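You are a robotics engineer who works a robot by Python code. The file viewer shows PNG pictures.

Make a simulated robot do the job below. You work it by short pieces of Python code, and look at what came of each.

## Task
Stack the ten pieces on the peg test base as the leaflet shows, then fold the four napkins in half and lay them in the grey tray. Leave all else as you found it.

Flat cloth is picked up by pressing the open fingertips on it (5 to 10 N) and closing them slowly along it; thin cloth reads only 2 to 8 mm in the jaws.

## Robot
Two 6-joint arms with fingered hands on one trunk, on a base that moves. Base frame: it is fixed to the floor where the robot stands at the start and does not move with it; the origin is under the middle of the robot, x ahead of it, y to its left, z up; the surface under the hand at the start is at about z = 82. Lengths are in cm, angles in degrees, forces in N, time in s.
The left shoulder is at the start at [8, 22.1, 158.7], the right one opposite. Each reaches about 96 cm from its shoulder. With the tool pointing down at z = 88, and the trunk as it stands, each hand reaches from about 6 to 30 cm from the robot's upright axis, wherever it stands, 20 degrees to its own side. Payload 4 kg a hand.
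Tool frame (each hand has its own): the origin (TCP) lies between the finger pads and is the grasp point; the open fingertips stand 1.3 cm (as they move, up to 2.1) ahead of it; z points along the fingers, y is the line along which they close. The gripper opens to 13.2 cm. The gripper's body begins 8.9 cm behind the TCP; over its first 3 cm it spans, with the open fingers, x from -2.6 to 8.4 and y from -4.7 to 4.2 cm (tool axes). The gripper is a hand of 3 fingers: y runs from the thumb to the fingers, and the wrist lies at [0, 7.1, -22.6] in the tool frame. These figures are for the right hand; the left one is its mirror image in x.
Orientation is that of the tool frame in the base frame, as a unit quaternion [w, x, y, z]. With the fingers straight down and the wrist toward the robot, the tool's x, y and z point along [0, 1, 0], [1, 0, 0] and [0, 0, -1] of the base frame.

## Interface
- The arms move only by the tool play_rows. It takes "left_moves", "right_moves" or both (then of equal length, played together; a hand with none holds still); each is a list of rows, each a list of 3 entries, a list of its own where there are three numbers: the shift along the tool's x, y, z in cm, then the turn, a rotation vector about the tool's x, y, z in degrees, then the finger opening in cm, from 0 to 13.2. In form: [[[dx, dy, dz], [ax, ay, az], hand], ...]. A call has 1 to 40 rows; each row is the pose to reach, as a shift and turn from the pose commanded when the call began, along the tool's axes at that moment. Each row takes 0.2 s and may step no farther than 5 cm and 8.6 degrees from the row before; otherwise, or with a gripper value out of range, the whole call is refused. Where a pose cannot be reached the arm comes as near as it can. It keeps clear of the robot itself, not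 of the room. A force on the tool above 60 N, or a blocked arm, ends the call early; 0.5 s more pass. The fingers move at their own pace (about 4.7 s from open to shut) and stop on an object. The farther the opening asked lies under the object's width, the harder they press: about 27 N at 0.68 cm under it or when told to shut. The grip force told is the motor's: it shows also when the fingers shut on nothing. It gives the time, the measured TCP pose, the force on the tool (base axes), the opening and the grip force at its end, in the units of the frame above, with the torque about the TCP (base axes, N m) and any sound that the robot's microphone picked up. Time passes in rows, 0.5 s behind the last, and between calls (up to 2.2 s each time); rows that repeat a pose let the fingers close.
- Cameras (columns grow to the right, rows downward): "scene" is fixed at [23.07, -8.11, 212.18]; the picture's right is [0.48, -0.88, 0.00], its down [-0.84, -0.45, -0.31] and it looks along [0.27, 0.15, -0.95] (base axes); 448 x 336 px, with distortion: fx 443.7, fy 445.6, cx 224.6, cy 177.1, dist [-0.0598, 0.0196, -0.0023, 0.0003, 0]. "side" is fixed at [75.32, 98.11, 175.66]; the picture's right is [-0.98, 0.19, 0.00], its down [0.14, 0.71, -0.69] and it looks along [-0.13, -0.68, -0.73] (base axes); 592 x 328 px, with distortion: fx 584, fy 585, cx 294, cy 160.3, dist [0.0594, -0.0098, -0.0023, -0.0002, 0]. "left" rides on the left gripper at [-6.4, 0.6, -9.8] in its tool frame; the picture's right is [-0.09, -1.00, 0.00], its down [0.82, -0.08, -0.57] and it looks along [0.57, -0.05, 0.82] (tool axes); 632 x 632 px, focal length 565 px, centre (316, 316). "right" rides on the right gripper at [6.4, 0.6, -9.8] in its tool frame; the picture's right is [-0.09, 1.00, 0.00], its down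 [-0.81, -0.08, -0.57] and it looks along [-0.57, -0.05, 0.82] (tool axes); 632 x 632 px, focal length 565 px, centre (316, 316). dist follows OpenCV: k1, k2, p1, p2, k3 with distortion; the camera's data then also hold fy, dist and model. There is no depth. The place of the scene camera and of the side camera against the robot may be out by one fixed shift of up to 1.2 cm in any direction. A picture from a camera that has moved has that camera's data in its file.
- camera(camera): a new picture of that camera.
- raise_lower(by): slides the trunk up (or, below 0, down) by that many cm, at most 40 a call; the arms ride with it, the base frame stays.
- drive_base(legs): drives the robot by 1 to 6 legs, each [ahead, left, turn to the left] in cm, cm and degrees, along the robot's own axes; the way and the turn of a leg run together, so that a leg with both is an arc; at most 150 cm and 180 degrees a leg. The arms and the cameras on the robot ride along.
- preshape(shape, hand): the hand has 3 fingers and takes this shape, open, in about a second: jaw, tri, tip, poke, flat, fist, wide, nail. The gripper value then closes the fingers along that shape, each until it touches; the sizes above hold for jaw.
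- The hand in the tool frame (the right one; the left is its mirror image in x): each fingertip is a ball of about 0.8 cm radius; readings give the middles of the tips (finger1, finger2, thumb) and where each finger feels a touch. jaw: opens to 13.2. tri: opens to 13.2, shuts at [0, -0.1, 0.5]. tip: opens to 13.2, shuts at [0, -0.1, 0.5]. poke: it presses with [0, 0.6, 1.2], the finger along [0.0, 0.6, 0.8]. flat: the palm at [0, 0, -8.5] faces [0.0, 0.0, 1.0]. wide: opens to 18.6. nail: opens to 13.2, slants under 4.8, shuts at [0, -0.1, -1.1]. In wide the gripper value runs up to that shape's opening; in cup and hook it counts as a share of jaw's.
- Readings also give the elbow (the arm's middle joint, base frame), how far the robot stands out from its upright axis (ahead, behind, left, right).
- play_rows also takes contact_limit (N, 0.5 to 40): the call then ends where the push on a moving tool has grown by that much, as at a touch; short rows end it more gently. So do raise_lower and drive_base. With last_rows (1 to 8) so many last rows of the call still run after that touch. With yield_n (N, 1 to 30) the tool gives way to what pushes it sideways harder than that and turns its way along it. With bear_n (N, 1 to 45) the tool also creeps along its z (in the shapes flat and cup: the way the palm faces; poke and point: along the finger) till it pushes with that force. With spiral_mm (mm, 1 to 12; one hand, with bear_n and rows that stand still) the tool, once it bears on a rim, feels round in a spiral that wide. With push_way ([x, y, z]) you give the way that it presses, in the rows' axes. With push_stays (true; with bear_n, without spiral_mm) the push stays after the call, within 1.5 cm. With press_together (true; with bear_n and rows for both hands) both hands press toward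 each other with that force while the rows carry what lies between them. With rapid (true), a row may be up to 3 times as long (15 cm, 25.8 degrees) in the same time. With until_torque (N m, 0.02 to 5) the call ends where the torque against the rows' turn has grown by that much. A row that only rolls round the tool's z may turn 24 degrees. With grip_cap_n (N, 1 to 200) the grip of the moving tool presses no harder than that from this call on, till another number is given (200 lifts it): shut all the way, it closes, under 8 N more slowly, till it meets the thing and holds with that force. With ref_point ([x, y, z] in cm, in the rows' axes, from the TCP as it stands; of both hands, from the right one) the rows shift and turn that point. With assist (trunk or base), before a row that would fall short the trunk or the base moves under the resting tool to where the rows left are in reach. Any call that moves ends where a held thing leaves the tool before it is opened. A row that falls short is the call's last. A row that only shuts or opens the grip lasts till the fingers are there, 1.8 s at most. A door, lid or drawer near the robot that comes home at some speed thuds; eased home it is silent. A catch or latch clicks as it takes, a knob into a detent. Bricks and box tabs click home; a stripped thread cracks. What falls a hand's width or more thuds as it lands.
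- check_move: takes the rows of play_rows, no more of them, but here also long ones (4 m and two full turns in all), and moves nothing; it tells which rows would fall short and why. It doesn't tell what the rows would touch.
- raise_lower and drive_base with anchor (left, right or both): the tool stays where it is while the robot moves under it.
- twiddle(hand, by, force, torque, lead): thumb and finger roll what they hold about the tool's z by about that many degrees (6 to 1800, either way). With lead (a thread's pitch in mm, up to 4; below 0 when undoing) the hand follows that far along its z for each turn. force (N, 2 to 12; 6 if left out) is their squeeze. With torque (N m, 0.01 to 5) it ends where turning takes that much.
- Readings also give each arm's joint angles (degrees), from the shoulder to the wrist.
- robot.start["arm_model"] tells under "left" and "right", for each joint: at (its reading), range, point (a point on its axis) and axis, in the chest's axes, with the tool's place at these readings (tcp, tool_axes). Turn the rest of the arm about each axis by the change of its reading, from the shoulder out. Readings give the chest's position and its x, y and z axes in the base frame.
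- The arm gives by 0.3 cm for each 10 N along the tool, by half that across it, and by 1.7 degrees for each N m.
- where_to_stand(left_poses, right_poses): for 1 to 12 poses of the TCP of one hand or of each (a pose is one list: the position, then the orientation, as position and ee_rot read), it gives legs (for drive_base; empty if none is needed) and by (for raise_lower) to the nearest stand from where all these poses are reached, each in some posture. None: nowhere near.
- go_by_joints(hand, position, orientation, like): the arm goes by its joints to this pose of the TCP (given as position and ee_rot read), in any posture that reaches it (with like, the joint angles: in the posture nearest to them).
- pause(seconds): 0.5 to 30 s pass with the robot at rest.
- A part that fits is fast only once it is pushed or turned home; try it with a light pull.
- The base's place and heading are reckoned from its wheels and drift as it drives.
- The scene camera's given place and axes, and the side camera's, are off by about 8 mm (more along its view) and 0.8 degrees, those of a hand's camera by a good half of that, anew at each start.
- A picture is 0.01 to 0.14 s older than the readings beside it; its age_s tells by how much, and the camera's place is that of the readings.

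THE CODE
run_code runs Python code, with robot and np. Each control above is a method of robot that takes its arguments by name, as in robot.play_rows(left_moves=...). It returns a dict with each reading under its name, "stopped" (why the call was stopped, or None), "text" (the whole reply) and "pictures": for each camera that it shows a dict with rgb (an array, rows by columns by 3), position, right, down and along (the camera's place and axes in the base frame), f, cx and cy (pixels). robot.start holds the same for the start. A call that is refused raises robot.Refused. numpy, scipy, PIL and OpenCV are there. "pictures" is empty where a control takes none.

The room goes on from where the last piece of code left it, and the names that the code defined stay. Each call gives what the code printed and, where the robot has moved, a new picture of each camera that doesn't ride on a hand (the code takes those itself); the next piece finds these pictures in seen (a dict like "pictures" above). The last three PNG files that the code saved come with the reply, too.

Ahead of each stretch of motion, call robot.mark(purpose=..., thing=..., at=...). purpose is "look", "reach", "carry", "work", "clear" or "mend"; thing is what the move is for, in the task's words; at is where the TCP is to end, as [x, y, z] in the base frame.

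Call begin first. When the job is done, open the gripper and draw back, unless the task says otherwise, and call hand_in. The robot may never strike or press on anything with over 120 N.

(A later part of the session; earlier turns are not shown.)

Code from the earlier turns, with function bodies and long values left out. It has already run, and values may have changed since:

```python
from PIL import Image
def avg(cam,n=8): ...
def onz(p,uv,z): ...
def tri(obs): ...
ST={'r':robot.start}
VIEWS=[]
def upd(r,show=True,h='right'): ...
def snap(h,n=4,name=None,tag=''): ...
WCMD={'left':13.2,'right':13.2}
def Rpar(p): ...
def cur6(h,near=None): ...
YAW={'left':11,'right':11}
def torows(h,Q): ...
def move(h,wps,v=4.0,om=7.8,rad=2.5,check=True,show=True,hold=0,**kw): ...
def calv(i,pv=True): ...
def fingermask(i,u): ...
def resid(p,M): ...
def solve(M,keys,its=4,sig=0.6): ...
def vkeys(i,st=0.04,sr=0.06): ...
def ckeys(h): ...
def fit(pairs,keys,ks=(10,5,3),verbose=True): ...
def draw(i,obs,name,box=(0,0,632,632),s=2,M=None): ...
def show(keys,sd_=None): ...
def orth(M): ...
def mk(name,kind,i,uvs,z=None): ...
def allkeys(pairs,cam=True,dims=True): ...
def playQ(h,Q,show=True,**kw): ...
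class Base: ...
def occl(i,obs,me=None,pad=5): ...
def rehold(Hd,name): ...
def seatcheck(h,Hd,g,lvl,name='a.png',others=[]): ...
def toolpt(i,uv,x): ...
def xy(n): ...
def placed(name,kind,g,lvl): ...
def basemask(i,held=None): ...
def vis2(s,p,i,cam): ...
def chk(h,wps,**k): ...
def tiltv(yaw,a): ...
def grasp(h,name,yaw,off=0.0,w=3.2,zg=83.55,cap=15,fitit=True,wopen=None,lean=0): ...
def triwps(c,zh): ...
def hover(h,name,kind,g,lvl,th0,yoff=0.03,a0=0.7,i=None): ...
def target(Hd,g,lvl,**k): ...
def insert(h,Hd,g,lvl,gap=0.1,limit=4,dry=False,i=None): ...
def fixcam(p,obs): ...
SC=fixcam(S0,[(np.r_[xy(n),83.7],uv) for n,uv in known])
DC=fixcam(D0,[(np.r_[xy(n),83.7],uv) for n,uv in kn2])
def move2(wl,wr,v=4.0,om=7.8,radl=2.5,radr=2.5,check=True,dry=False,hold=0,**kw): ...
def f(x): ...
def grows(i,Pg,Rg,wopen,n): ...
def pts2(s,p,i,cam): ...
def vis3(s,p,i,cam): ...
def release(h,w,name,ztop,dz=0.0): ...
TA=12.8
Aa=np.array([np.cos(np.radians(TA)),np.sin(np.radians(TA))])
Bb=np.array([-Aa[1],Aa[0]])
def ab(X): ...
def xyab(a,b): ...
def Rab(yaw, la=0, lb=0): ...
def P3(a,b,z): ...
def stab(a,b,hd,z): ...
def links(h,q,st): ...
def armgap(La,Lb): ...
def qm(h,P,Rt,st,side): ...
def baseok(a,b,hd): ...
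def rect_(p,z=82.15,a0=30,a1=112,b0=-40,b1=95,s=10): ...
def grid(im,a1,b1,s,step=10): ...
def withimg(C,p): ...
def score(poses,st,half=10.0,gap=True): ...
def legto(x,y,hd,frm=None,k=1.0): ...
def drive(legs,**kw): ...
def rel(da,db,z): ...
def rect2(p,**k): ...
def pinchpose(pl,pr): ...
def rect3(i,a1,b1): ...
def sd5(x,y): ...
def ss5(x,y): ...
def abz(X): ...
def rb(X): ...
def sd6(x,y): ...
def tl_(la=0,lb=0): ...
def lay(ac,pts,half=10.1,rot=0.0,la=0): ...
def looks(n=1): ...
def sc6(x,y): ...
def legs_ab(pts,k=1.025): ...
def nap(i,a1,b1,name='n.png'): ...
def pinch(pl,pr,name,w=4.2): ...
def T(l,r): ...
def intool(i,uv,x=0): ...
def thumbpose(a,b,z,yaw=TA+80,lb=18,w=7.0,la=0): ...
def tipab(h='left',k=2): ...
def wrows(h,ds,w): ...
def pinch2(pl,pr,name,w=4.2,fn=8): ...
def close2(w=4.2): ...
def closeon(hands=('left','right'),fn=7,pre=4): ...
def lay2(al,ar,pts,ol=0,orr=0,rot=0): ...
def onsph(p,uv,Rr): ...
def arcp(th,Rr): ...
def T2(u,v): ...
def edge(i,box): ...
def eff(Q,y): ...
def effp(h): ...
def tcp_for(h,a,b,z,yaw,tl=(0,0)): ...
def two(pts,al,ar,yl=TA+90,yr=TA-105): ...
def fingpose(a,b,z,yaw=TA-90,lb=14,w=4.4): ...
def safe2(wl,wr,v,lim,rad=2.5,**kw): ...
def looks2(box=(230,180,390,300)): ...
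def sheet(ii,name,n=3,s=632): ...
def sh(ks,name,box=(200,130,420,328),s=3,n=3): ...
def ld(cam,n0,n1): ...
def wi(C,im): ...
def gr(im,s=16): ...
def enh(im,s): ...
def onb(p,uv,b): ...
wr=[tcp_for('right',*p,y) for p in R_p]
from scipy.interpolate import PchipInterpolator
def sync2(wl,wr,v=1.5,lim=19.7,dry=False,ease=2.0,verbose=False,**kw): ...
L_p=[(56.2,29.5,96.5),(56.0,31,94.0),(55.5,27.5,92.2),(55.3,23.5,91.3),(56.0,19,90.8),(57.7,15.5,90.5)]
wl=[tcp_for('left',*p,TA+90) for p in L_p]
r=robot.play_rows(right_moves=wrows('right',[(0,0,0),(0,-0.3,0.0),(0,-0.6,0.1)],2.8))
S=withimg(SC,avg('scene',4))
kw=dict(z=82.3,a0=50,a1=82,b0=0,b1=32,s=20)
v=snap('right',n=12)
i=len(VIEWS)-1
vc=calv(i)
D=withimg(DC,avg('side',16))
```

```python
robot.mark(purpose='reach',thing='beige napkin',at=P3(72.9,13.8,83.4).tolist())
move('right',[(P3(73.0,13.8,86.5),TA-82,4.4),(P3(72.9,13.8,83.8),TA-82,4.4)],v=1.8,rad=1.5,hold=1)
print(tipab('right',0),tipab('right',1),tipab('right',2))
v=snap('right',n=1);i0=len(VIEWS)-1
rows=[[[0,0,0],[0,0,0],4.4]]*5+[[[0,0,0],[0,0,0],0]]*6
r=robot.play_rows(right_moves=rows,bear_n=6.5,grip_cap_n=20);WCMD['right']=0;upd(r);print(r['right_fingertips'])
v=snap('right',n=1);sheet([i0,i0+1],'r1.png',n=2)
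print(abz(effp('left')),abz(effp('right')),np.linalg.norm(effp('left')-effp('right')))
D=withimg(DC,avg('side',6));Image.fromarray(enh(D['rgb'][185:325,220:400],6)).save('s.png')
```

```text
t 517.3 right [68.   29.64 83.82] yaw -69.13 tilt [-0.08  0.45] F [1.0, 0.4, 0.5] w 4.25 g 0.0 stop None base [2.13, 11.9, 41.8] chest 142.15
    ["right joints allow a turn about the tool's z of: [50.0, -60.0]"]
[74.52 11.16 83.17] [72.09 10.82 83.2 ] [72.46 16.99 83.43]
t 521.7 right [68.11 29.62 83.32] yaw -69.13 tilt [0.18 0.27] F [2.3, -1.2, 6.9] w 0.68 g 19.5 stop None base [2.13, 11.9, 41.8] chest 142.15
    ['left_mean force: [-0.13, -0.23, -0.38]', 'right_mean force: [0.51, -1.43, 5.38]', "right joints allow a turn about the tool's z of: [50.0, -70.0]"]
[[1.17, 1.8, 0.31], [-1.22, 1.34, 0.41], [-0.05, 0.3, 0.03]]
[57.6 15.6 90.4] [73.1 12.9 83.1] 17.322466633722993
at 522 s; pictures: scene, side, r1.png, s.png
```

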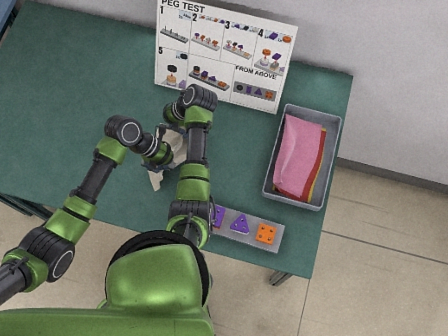

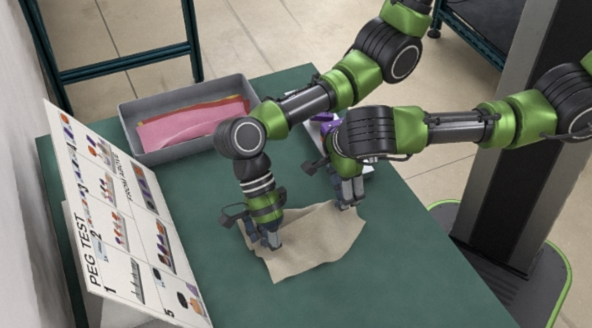

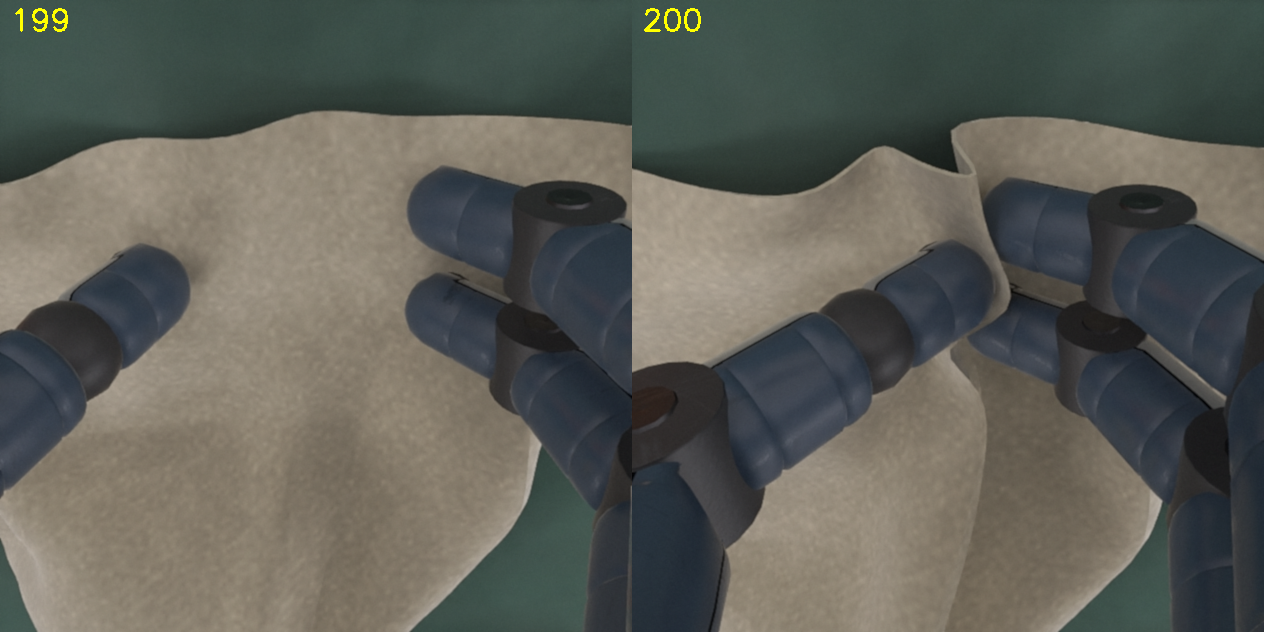

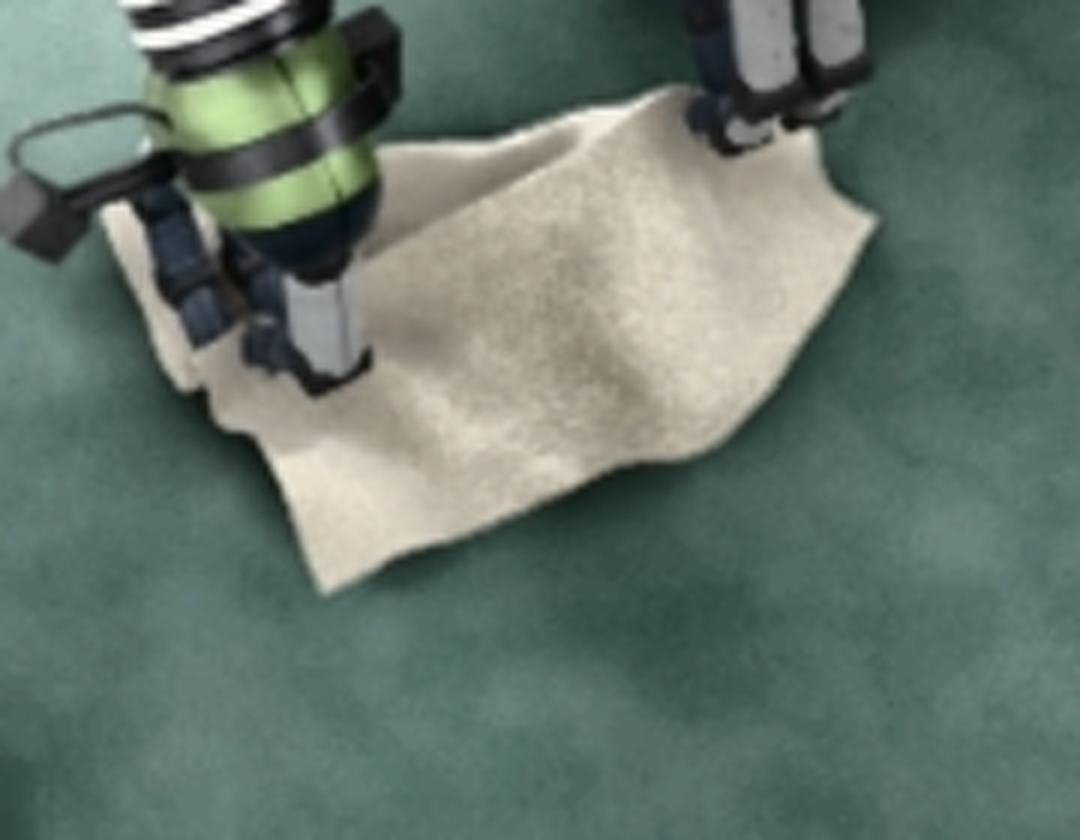

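```python
robot.mark(purpose='carry',thing='beige napkin',at=P3(75.4,24.6,102.2).tolist())
wl=[tcp_for('left',57.8,15.8,92,TA+90),tcp_for('left',58.2,18,97.5,TA+90),tcp_for('left',58.4,24.4,102.2,TA+90)]
wr=[tcp_for('right',74.3,14,89,TA-86),tcp_for('right',75.2,17.5,97,TA-90),tcp_for('right',75.5,24.6,102.2,TA-90)]
r=sync2(wl,wr,1.5,lim=17.6)
robot.pause(seconds=0.6)
v=snap('right',n=3,name='r1.png');i=len(VIEWS)-1;print(i)
S=withimg(SC,avg('scene',4));D=withimg(DC,avg('side',10))
Image.fromarray(enh(D['rgb'][175:305,230:400],8)).save('s.png')
```

```text
18 every row is in reach [17.3 17.1 17.  16.9 16.9 16.8 16.8 16.8 16.9 16.9 17.  17.1 17.1 17.1 17.1 17.1 17.1 17.1]
t 525.7 left [ 51.84  35.6  102.36] yaw 102.97 tilt [-0.03  0.23] F [-1.0, -0.1, 0.3] w 0.32 g 17.7 stop None base [2.12, 11.9, 41.8] chest 142.14
    ["left joints allow a turn about the tool's z of: [10.0, -70.0]", "right joints allow a turn about the tool's z of: [50.0, -40.0]"]
t 525.7 right [ 67.98  41.63 102.09] yaw -77.37 tilt [-0.15  0.33] F [1.3, -0.3, 0.1] w 0.65 g 20.0 stop None base [2.12, 11.9, 41.8] chest 142.14
    ["left joints allow a turn about the tool's z of: [10.0, -70.0]", "right joints allow a turn about the tool's z of: [50.0, -40.0]"]
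201
at 527 s; pictures: scene, side, r1.png, s.png
```

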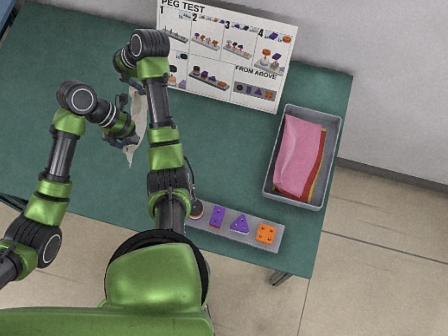

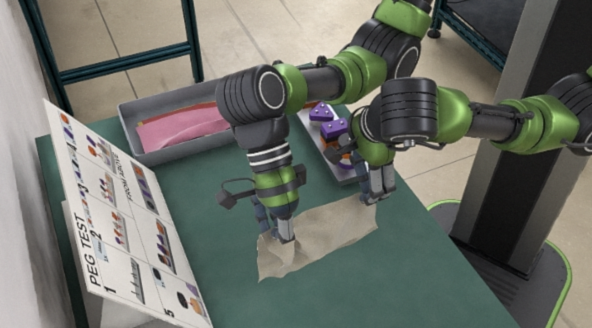

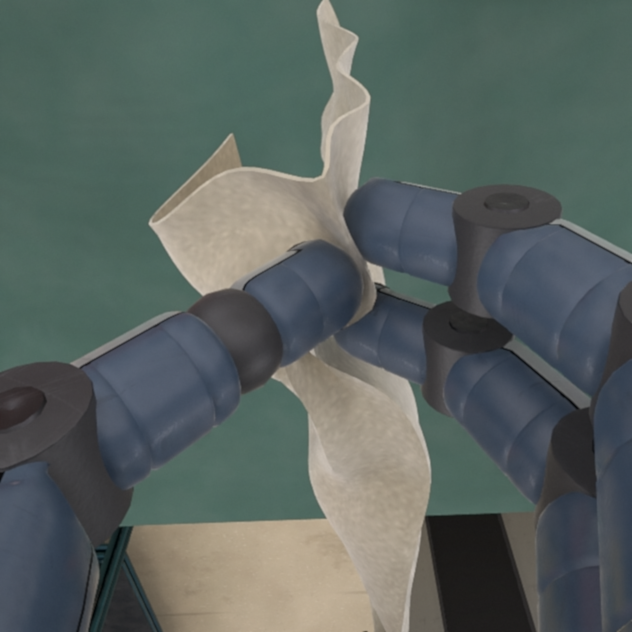

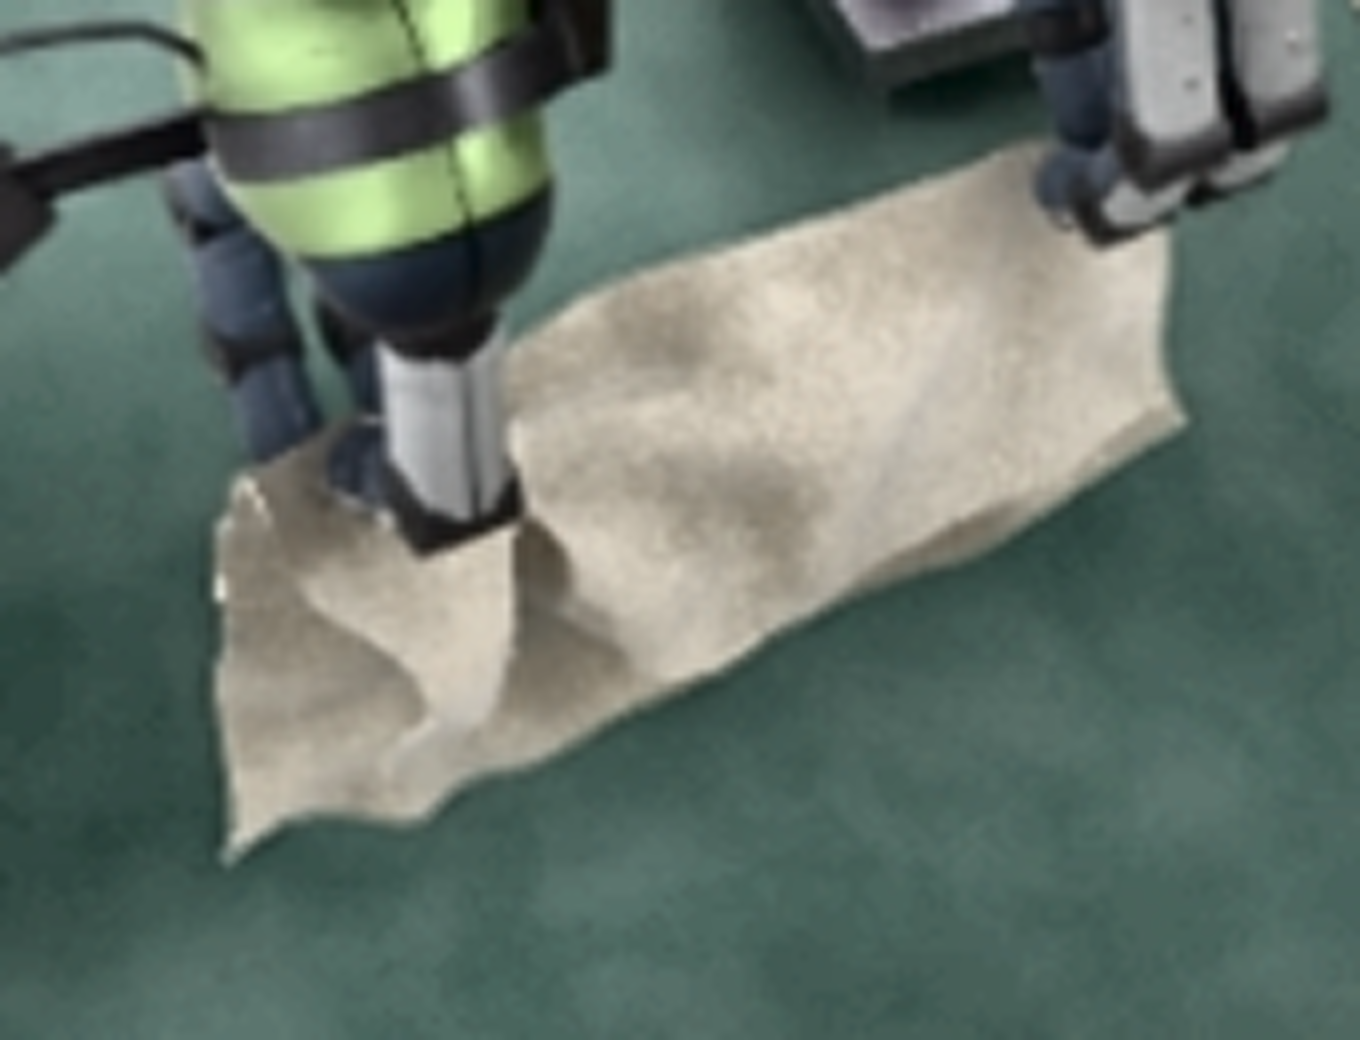

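```python
v=snap('right',n=8);i=len(VIEWS)-1;vc=calv(i);D=withimg(DC,avg('side',20))
Do=dict(D);Do['position']=np.array(D['position'])+np.r_[0.8*Aa-1.6*Bb,0]
E=effp('right');print(abz(E),abz(effp('left')))
for nm,u1,u2 in [('tip',(232,135),(385,775)),('crease',(150,222),(430,722)),('righttip',(326,0),(228,862)),('edge',(235,168),(310,598))]:
    X,e=tri([(vc,u1),(Do,(230+u2[0]/8,175+u2[1]/8))]);print(nm,abz(X),np.round(e,2),'rel',np.round(np.array(abz(X))-abz(E),1))
Image.fromarray(enh(D['rgb'][225:290,250:325],16)).save('a1.png')
S=withimg(SC,avg('scene',12))
kw=dict(z=84.5,a0=55,a1=93,b0=-36,b1=-10,s=24)
Image.fromarray(np.hstack([gr(rect_(D,**kw),24),gr(rect_(S,**kw),24)])).save('a2.png')
```

```text
[ 75.5  24.6 101.9] [ 58.4  24.3 102.2]
tip [76.  27.8 94.1] [0.19 0.19] rel [ 0.5  3.2 -7.8]
crease [75.4 29.5 98.3] [0.04 0.04] rel [-0.1  4.9 -3.6]
righttip [78.5 24.7 88.1] [0.29 0.29] rel [  3.    0.1 -13.8]
edge [77.  26.8 99.7] [0.13 0.13] rel [ 1.5  2.2 -2.2]
at 527 s; pictures: a1.png, a2.png
```

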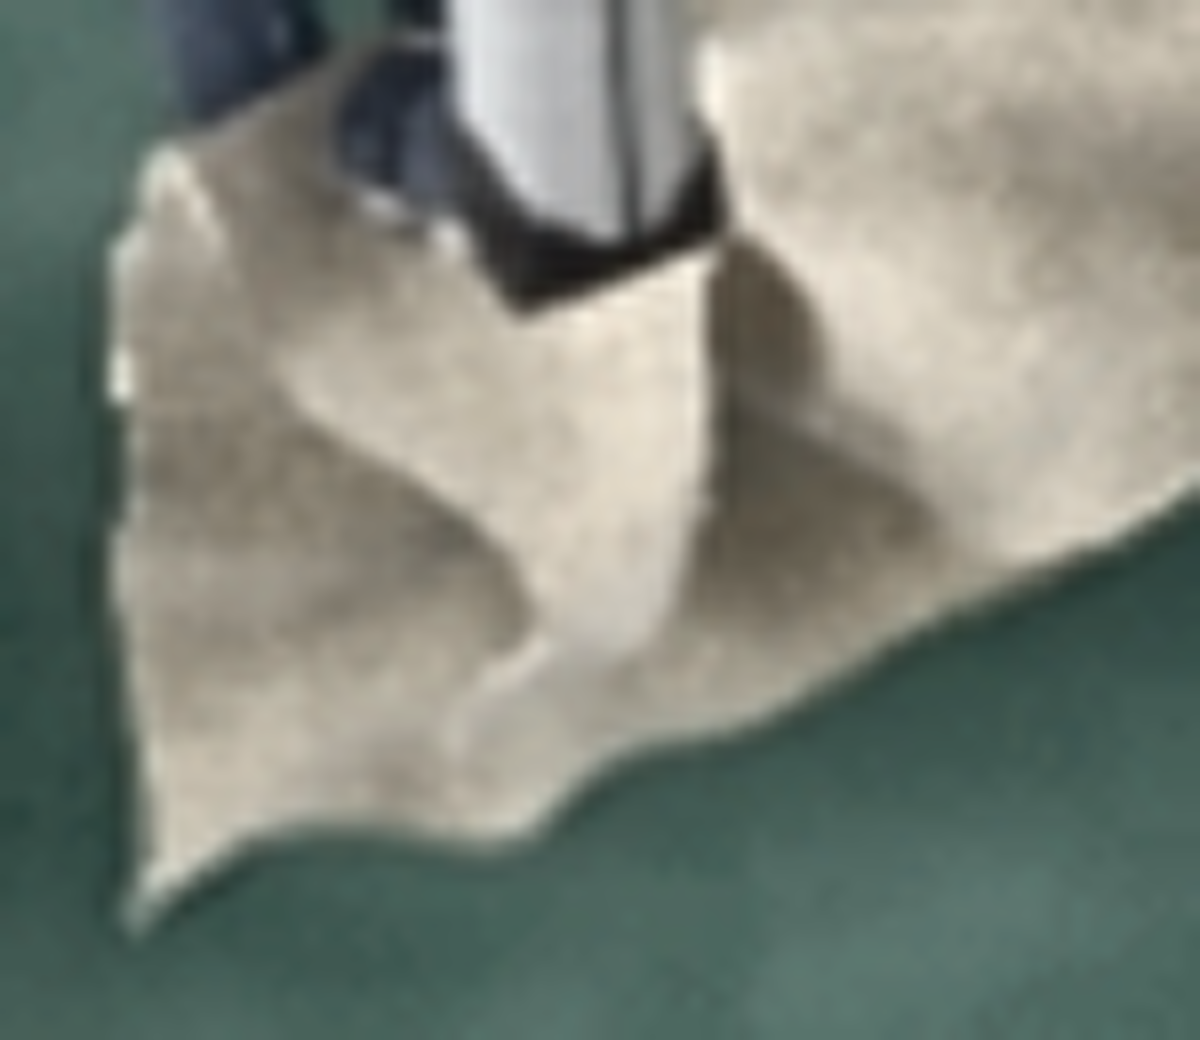

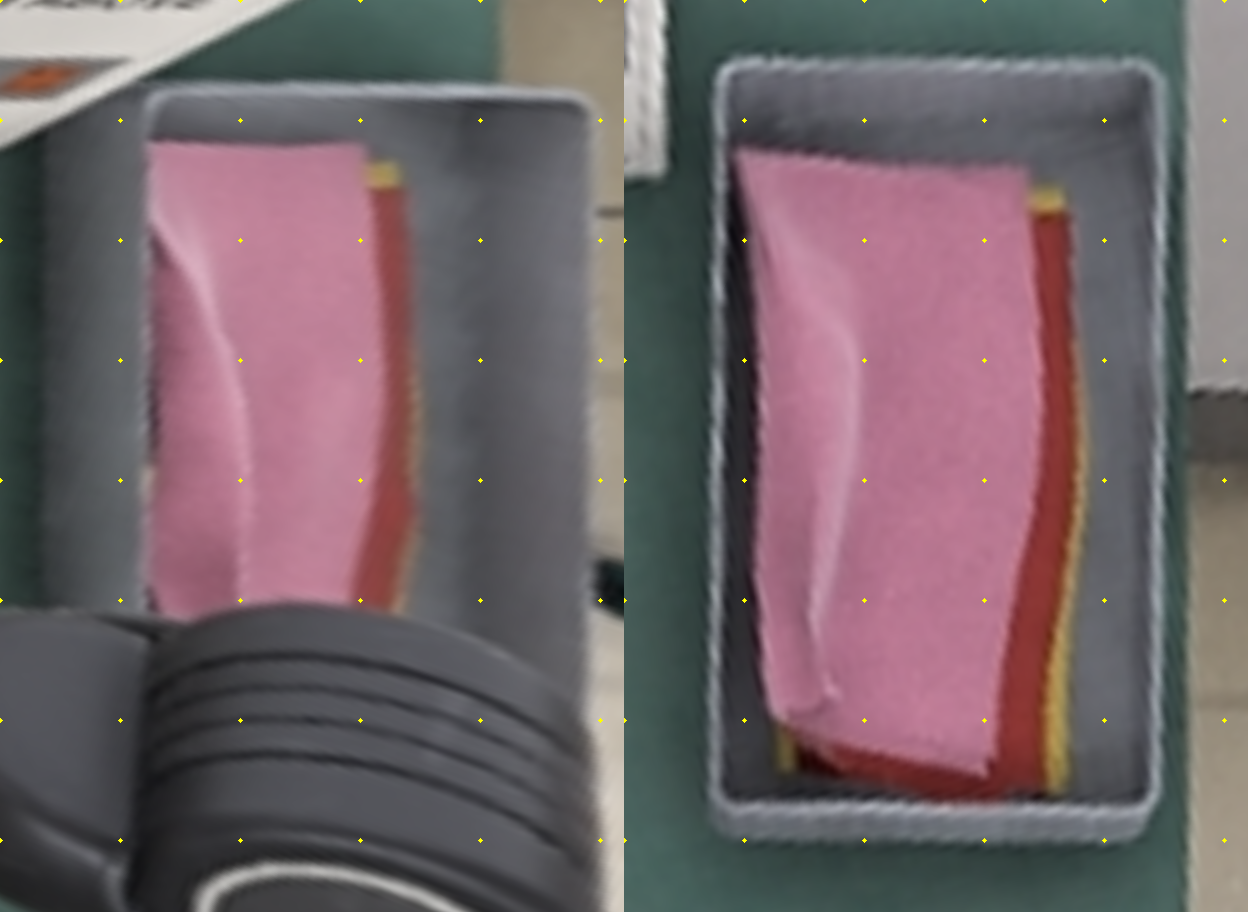

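```python
poses=[(73,-17.3,99,0,0),(73,-23,92,0,-5),(73,-29,85.3,0,-12)]
for a,b,hd in [(10.4,-37.8,29),(10.4,-36,29),(11,-36,29),(10.4,-35,29),(12,-38,29),(11.5,-37,29)]:
    print((a,b,hd),baseok(a,b,hd),[np.round(score(poses,stab(a,b,hd,z),half=8.6),1).tolist() for z in (142,138)])
print([(b,max(a for a in np.arange(4,20,.5) if baseok(a,b,29))) for b in (-10,-15,-20,-25,-30,-33,-35,-37)])
```

```text
(10.4, -37.8, 29) True [[6.8, 3.1], [2.7, 3.1]]
(10.4, -36, 29) True [[7.8, 3.1], [3.7, 3.1]]
(11, -36, 29) True [[7.2, 3.1], [3.2, 3.1]]
(10.4, -35, 29) True [[8.4, 3.1], [4.3, 3.1]]
(12, -38, 29) True [[5.2, 3.1], [1.2, 3.1]]
(11.5, -37, 29) True [[6.2, 3.1], [2.2, 3.1]]
[(-10, np.float64(14.0)), (-15, np.float64(9.5)), (-20, np.float64(7.5)), (-25, np.float64(7.5)), (-30, np.float64(9.0)), (-33, np.float64(10.5)), (-35, np.float64(12.0)), (-37, np.float64(13.0))]
at 527 s; pictures: none, as the robot has not moved
```

```python
robot.mark(purpose='carry',thing='beige napkin',at=P3(81.3,-22.7,102).tolist())
r=drive(legs_ab([(7.4,-22,29),(10.9,-36.0,29)]))
print(abz(effp('left')),abz(effp('right')))
vl=snap('left',n=3,name='l1.png');vr=snap('right',n=3,name='r1.png');i=len(VIEWS)-1;print(i)
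kw=dict(z=87.05,a0=55,a1=95,b0=-37,b1=-9,s=20)
S=withimg(SC,avg('scene',4));D=withimg(DC,avg('side',8))
Image.fromarray(np.hstack([gr(rect_(calv(i-1),**kw),20),gr(rect_(calv(i),**kw),20),gr(rect_(S,**kw),20)])).save('a1.png')
Image.fromarray(np.hstack([vl['rgb'],vr['rgb']])).save('r1.png');Image.fromarray(enh(D['rgb'][30:180,100:300],6)).save('l1.png')
```

```text
t 530.7 left [ 68.56 -10.16 102.38] yaw 102.74 tilt [-0.01  0.11] F [-0.2, 0.1, -0.2] w 0.32 g 18.0 stop None base [18.4, -33.16, 41.2] chest 142.14
t 530.7 right [ 84.74  -4.22 102.12] yaw -77.71 tilt [-0.13  0.1 ] F [0.7, 0.7, 0.2] w 0.65 g 20.3 stop None base [18.4, -33.16, 41.2] chest 142.14
stand ab [ 10.6  -36.41] 28.400000000000002
[ 64.6 -24.  102.2] [ 81.6 -23.8 101.9]
204
at 532 s; pictures: scene, side, a1.png, r1.png, l1.png
```

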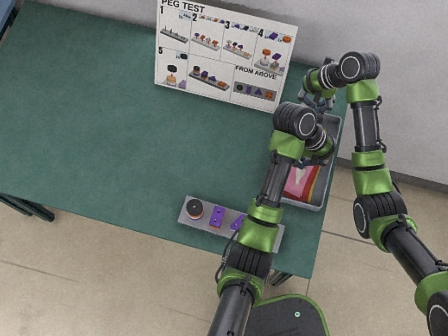

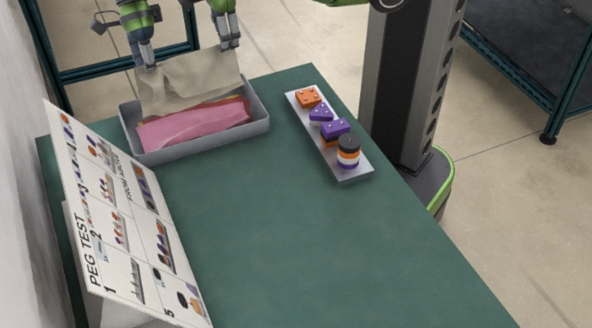

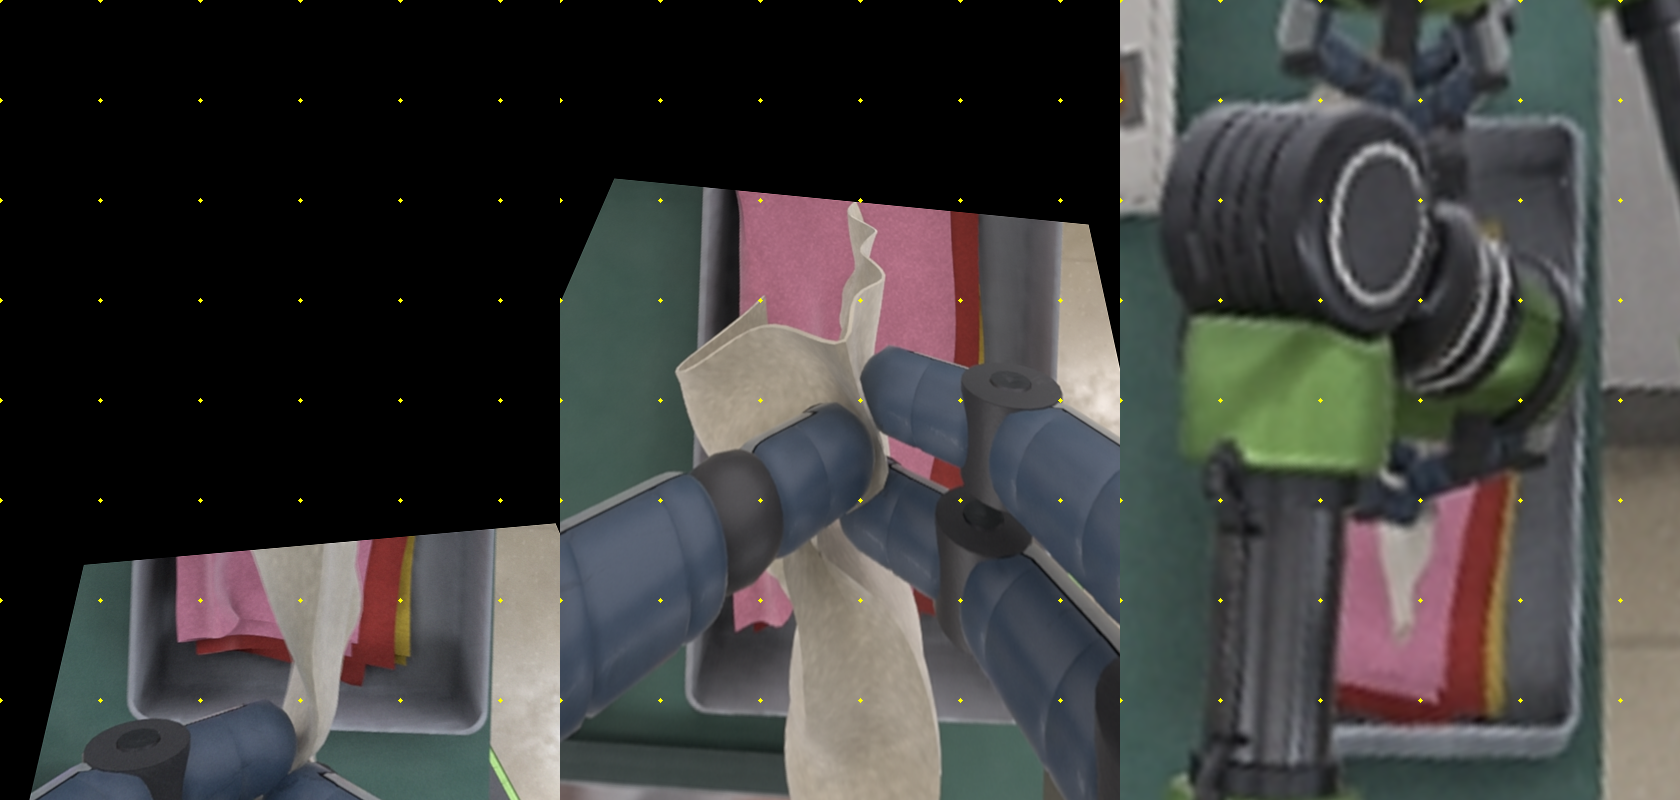

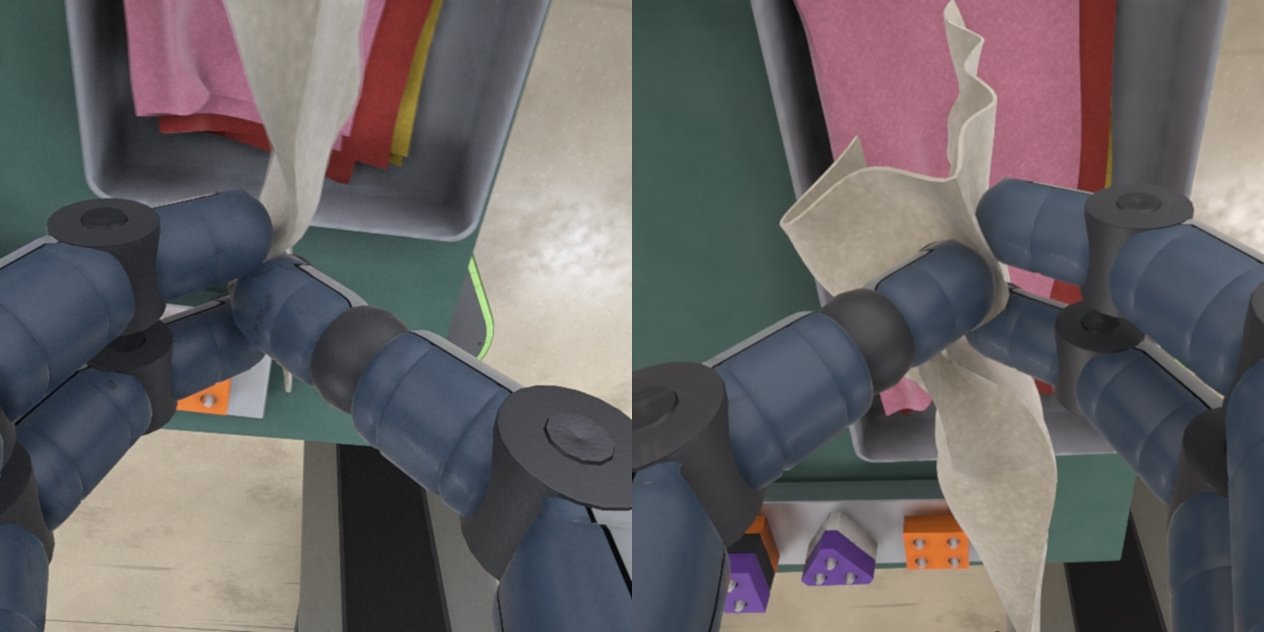

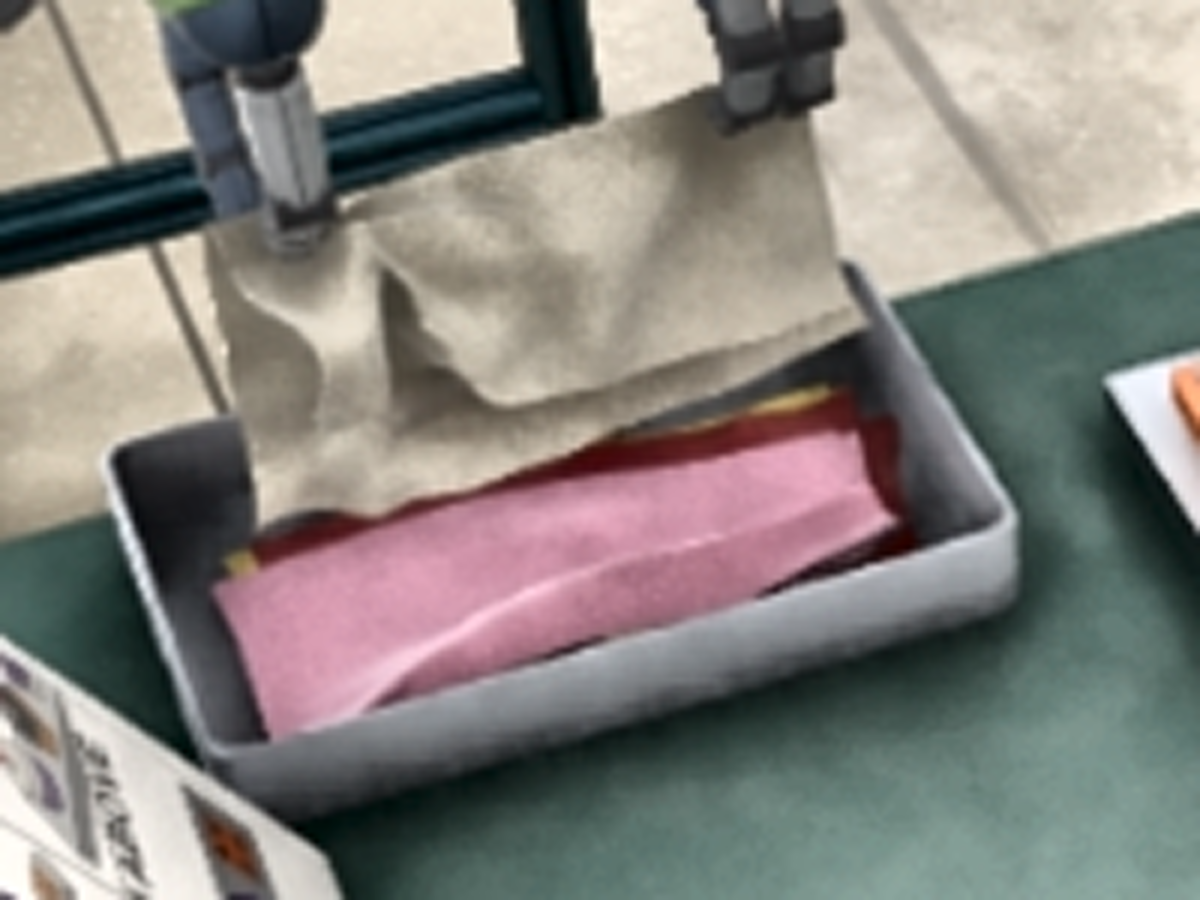

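```python
robot.mark(purpose='carry',thing='beige napkin',at=P3(81.7,-29.9,85.5).tolist())
def mir(pts,al=64.5,ar=81.7,dr=-0.5):
    return [tcp_for('left',al,b,z,TA+88.5,tl_(0,lb)) for b,z,lb in pts],[tcp_for('right',ar,b+dr,z,TA-91.5,tl_(0,lb)) for b,z,lb in pts]
wl,wr=mir([(-19.3,101.5,0),(-17.7,99.8,0),(-18.0,97.8,0),(-20.4,95.2,-2),(-23.2,92.3,-5)])
r=sync2(wl,wr,0.9,lim=17.5)
vl=snap('left',n=2);vr=snap('right',n=2);i=len(VIEWS)-1;print(i)
D=withimg(DC,avg('side',8))
Image.fromarray(np.hstack([vl['rgb'],vr['rgb']])).save('r1.png');Image.fromarray(enh(D['rgb'][50:180,100:290],7)).save('l1.png')
```

```text
21 every row is in reach [17.1 17.1 17.1 17.2 17.2 17.2 17.2 17.2 17.2 17.2 17.2 17.2 17.2 17.2 17.2 17.2 17.2 17.2 17.2 17.2 17.2]
t 536.1 left [68.26 -9.48 92.56] yaw 101.37 tilt [ 1.15 -4.6 ] F [-0.4, -0.4, -0.6] w 0.32 g 17.9 stop None base [18.39, -33.15, 41.2] chest 142.15
    ["left joints allow a turn about the tool's z of: [30.0, -70.0]", "right joints allow a turn about the tool's z of: [50.0, -70.0]"]
t 536.1 right [84.81 -4.16 92.42] yaw -78.63 tilt [ 1.16 -4.72] F [0.7, 0.3, -0.3] w 0.65 g 20.2 stop None base [18.39, -33.15, 41.2] chest 142.15
    ["left joints allow a turn about the tool's z of: [30.0, -70.0]", "right joints allow a turn about the tool's z of: [50.0, -70.0]"]
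206
at 537 s; pictures: scene, side, r1.png, l1.png
```

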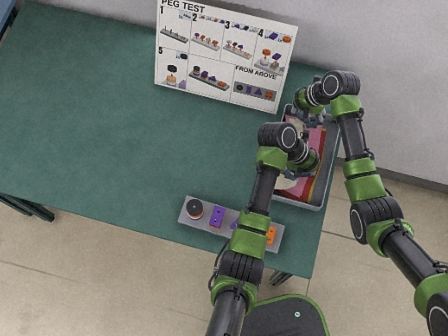

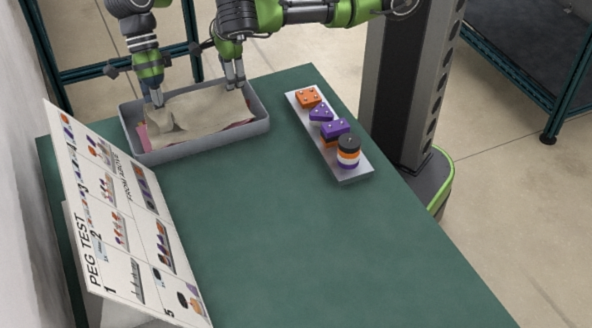

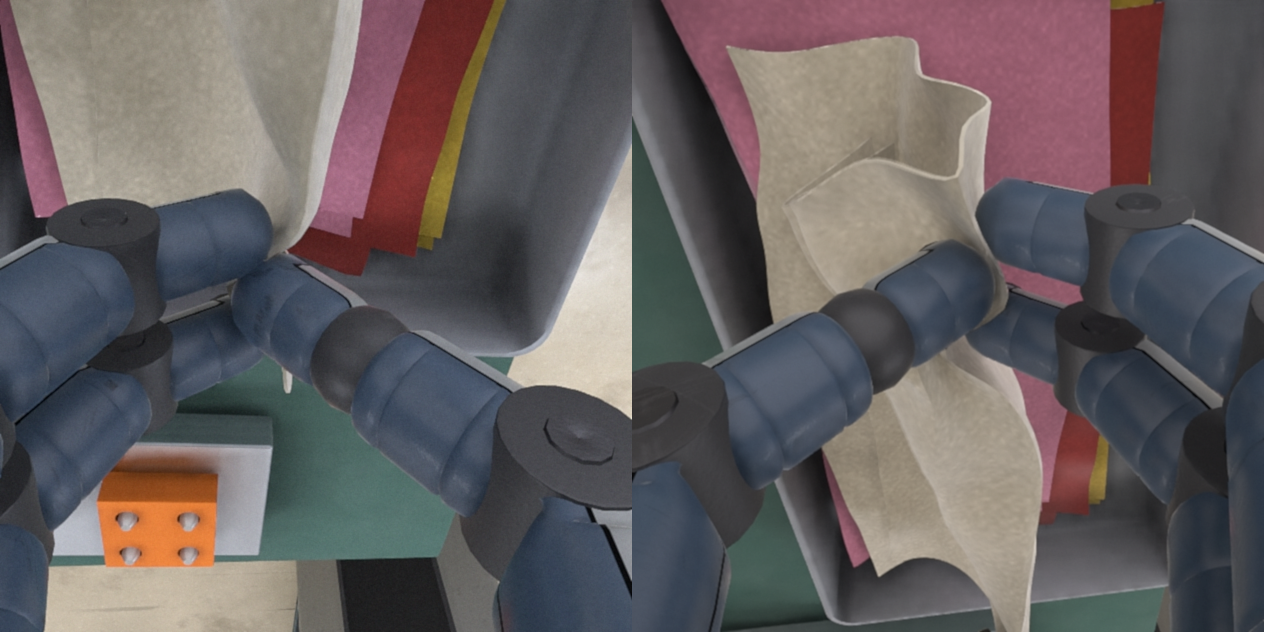

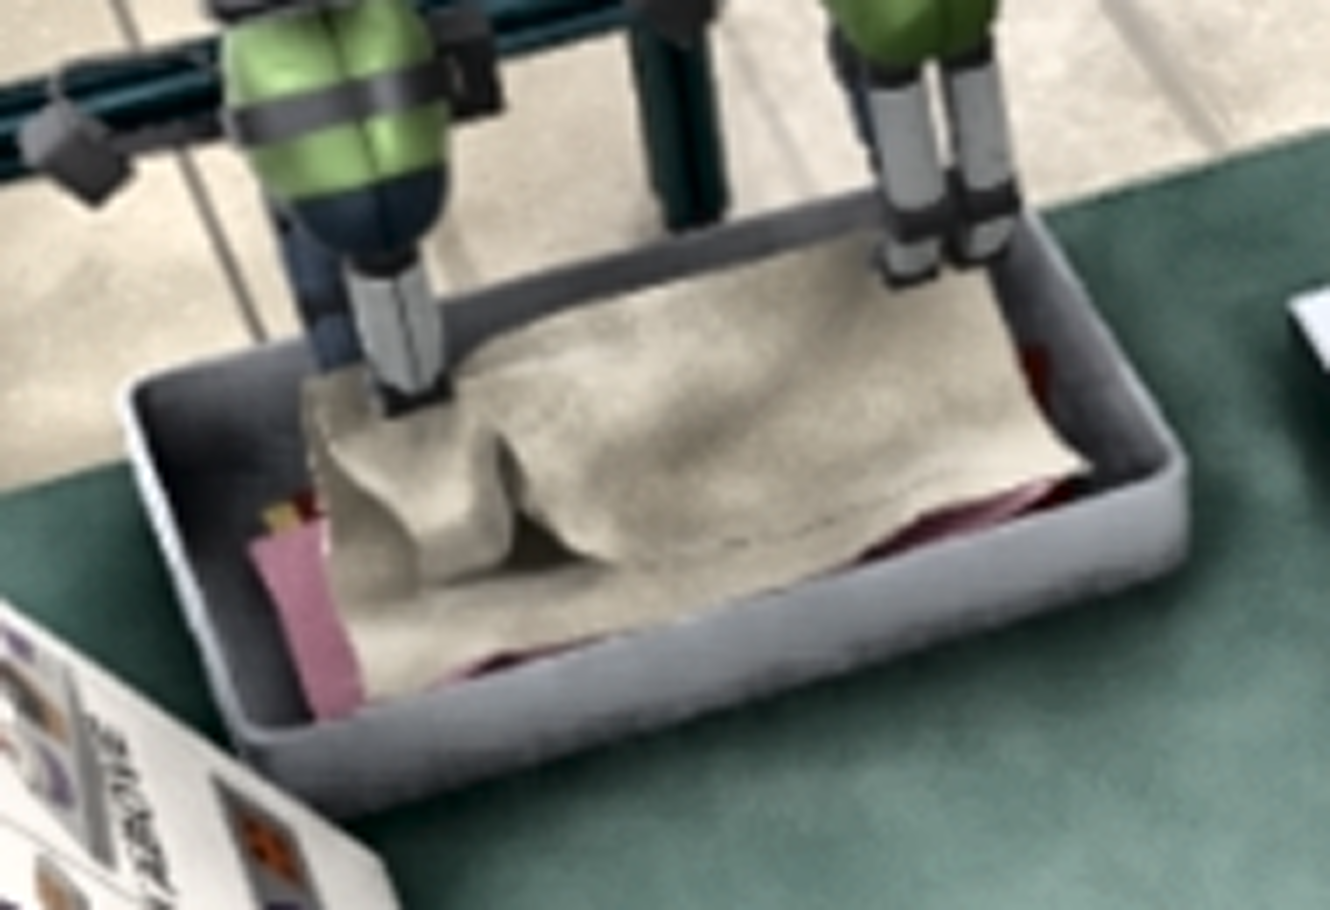

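```python
vr=snap('right',n=8);i=len(VIEWS)-1;vc=calv(i);D=withimg(DC,avg('side',16))
def odo(C,d=(0.1,1.8)): p=dict(C);p['position']=np.array(C['position'])-np.r_[d[0]*Aa+d[1]*Bb,0];return p
Do=odo(D);E=effp('right');print(abz(E))
for nm,u1,u2 in [('tip',(260,146),(412,597)),('crease',(154,205),(412,535)),('lowcorner',(95,45),(365,705))]:
    X,e=tri([(vc,u1),(Do,(100+u2[0]/7,50+u2[1]/7))]);print(nm,abz(X),np.round(e,2),'rel',np.round(np.array(abz(X))-abz(E),1))
print([abz(onz(vc,(260,146),z)).tolist() for z in (84.5,85.5,86.5)],[abz(onz(vc,(95,45),z)).tolist() for z in (84.5,85.5)])
Image.fromarray(enh(vr['rgb'][10:330,70:400],4)).save('a1.png')
```

```text
[ 81.7 -23.8  92.3]
tip [ 82.5 -22.1  84.7] [0.3 0.3] rel [ 0.8  1.7 -7.6]
crease [ 82.6 -19.7  89.2] [0.02 0.02] rel [ 0.9  4.1 -3.1]
lowcorner [ 85.4 -18.1  84.4] [0.03 0.03] rel [ 3.7  5.7 -7.9]
[[82.1, -22.1, 84.5], [82.4, -22.2, 85.5], [82.7, -22.2, 86.5]] [[85.4, -18.2, 84.5], [85.5, -18.5, 85.5]]
at 537 s; pictures: a1.png
```

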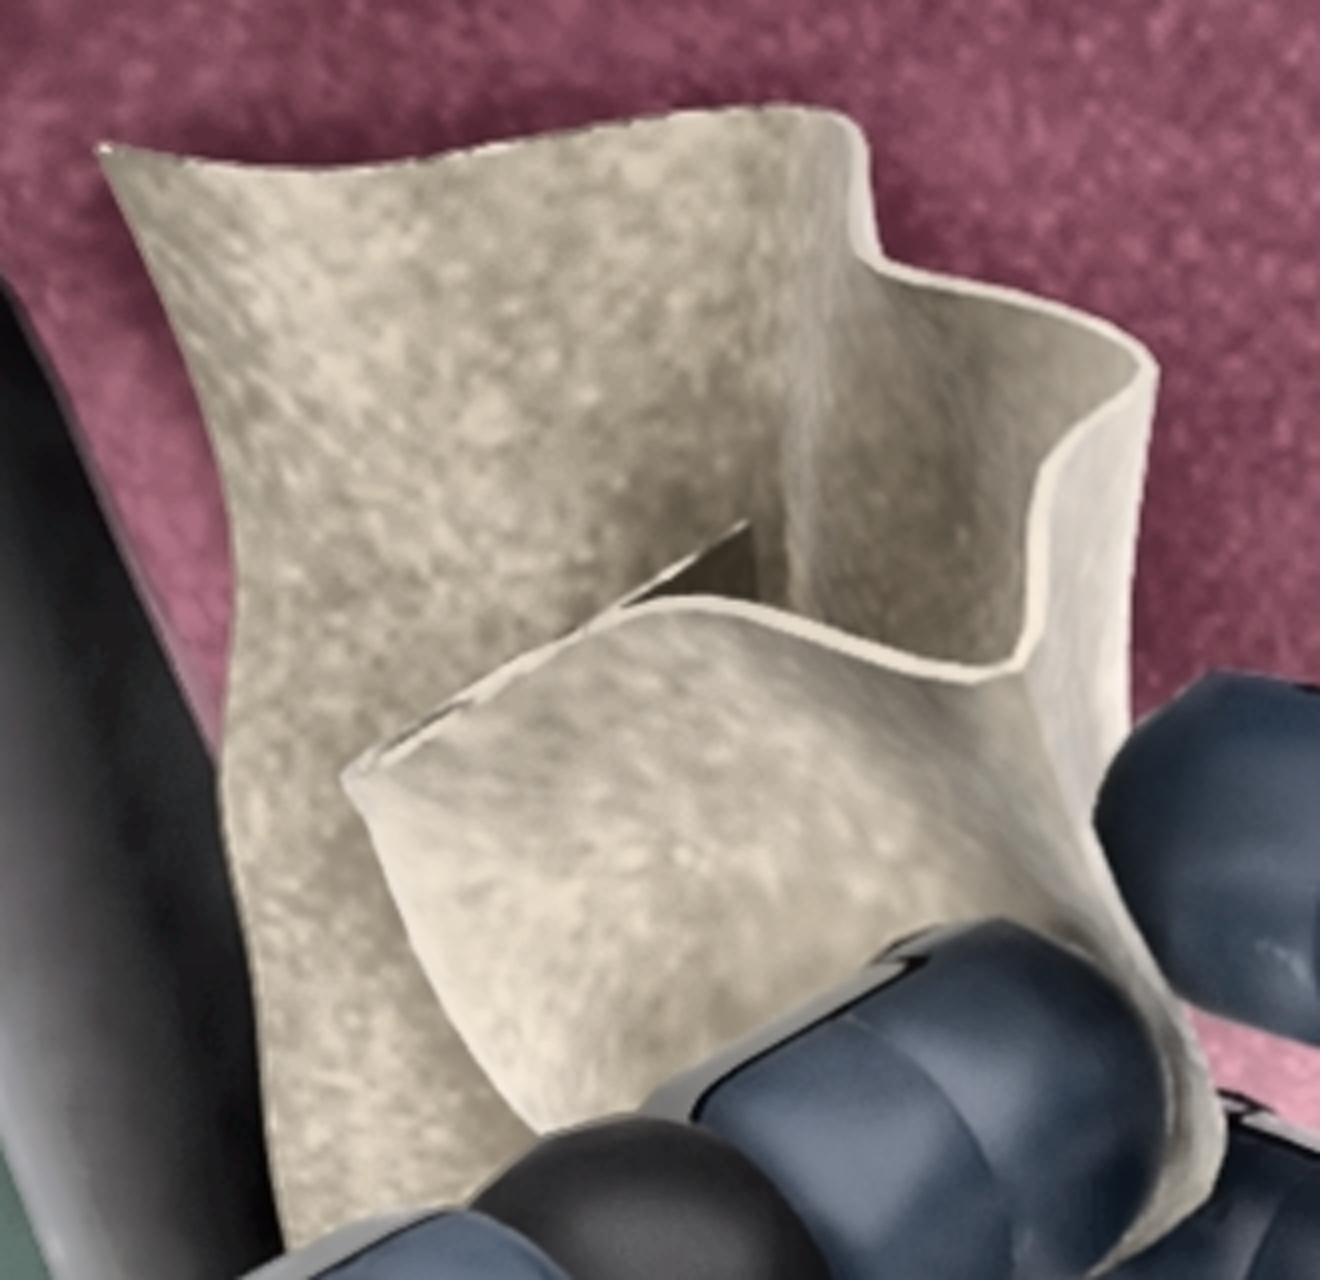

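```python
r=move('right',[tcp_for('right',81.8,-23.4,92.9,TA-98,tl_(0,4)),tcp_for('right',81.9,-22.6,92.2,TA-106,tl_(0,14))],v=0.7,om=4,rad=0.5)
vr=snap('right',n=4);i=len(VIEWS)-1;vc=calv(i);D=withimg(DC,avg('side',10));print(i,abz(effp('right')))
Image.fromarray(enh(vr['rgb'],2)).save('r1.png');Image.fromarray(enh(D['rgb'][50:180,100:290],7)).save('l1.png')
```

```text
t 539.1 right [85.   -3.05 92.68] yaw -93.57 tilt [-3.05 13.4 ] F [0.4, 0.1, 1.0] w 0.65 g 19.9 stop None base [18.39, -33.15, 41.2] chest 142.15
    ["right joints allow a turn about the tool's z of: [40.0, -130.0]"]
208 [ 81.9 -22.6  92.3]
at 539 s; pictures: scene, side, r1.png, l1.png
```

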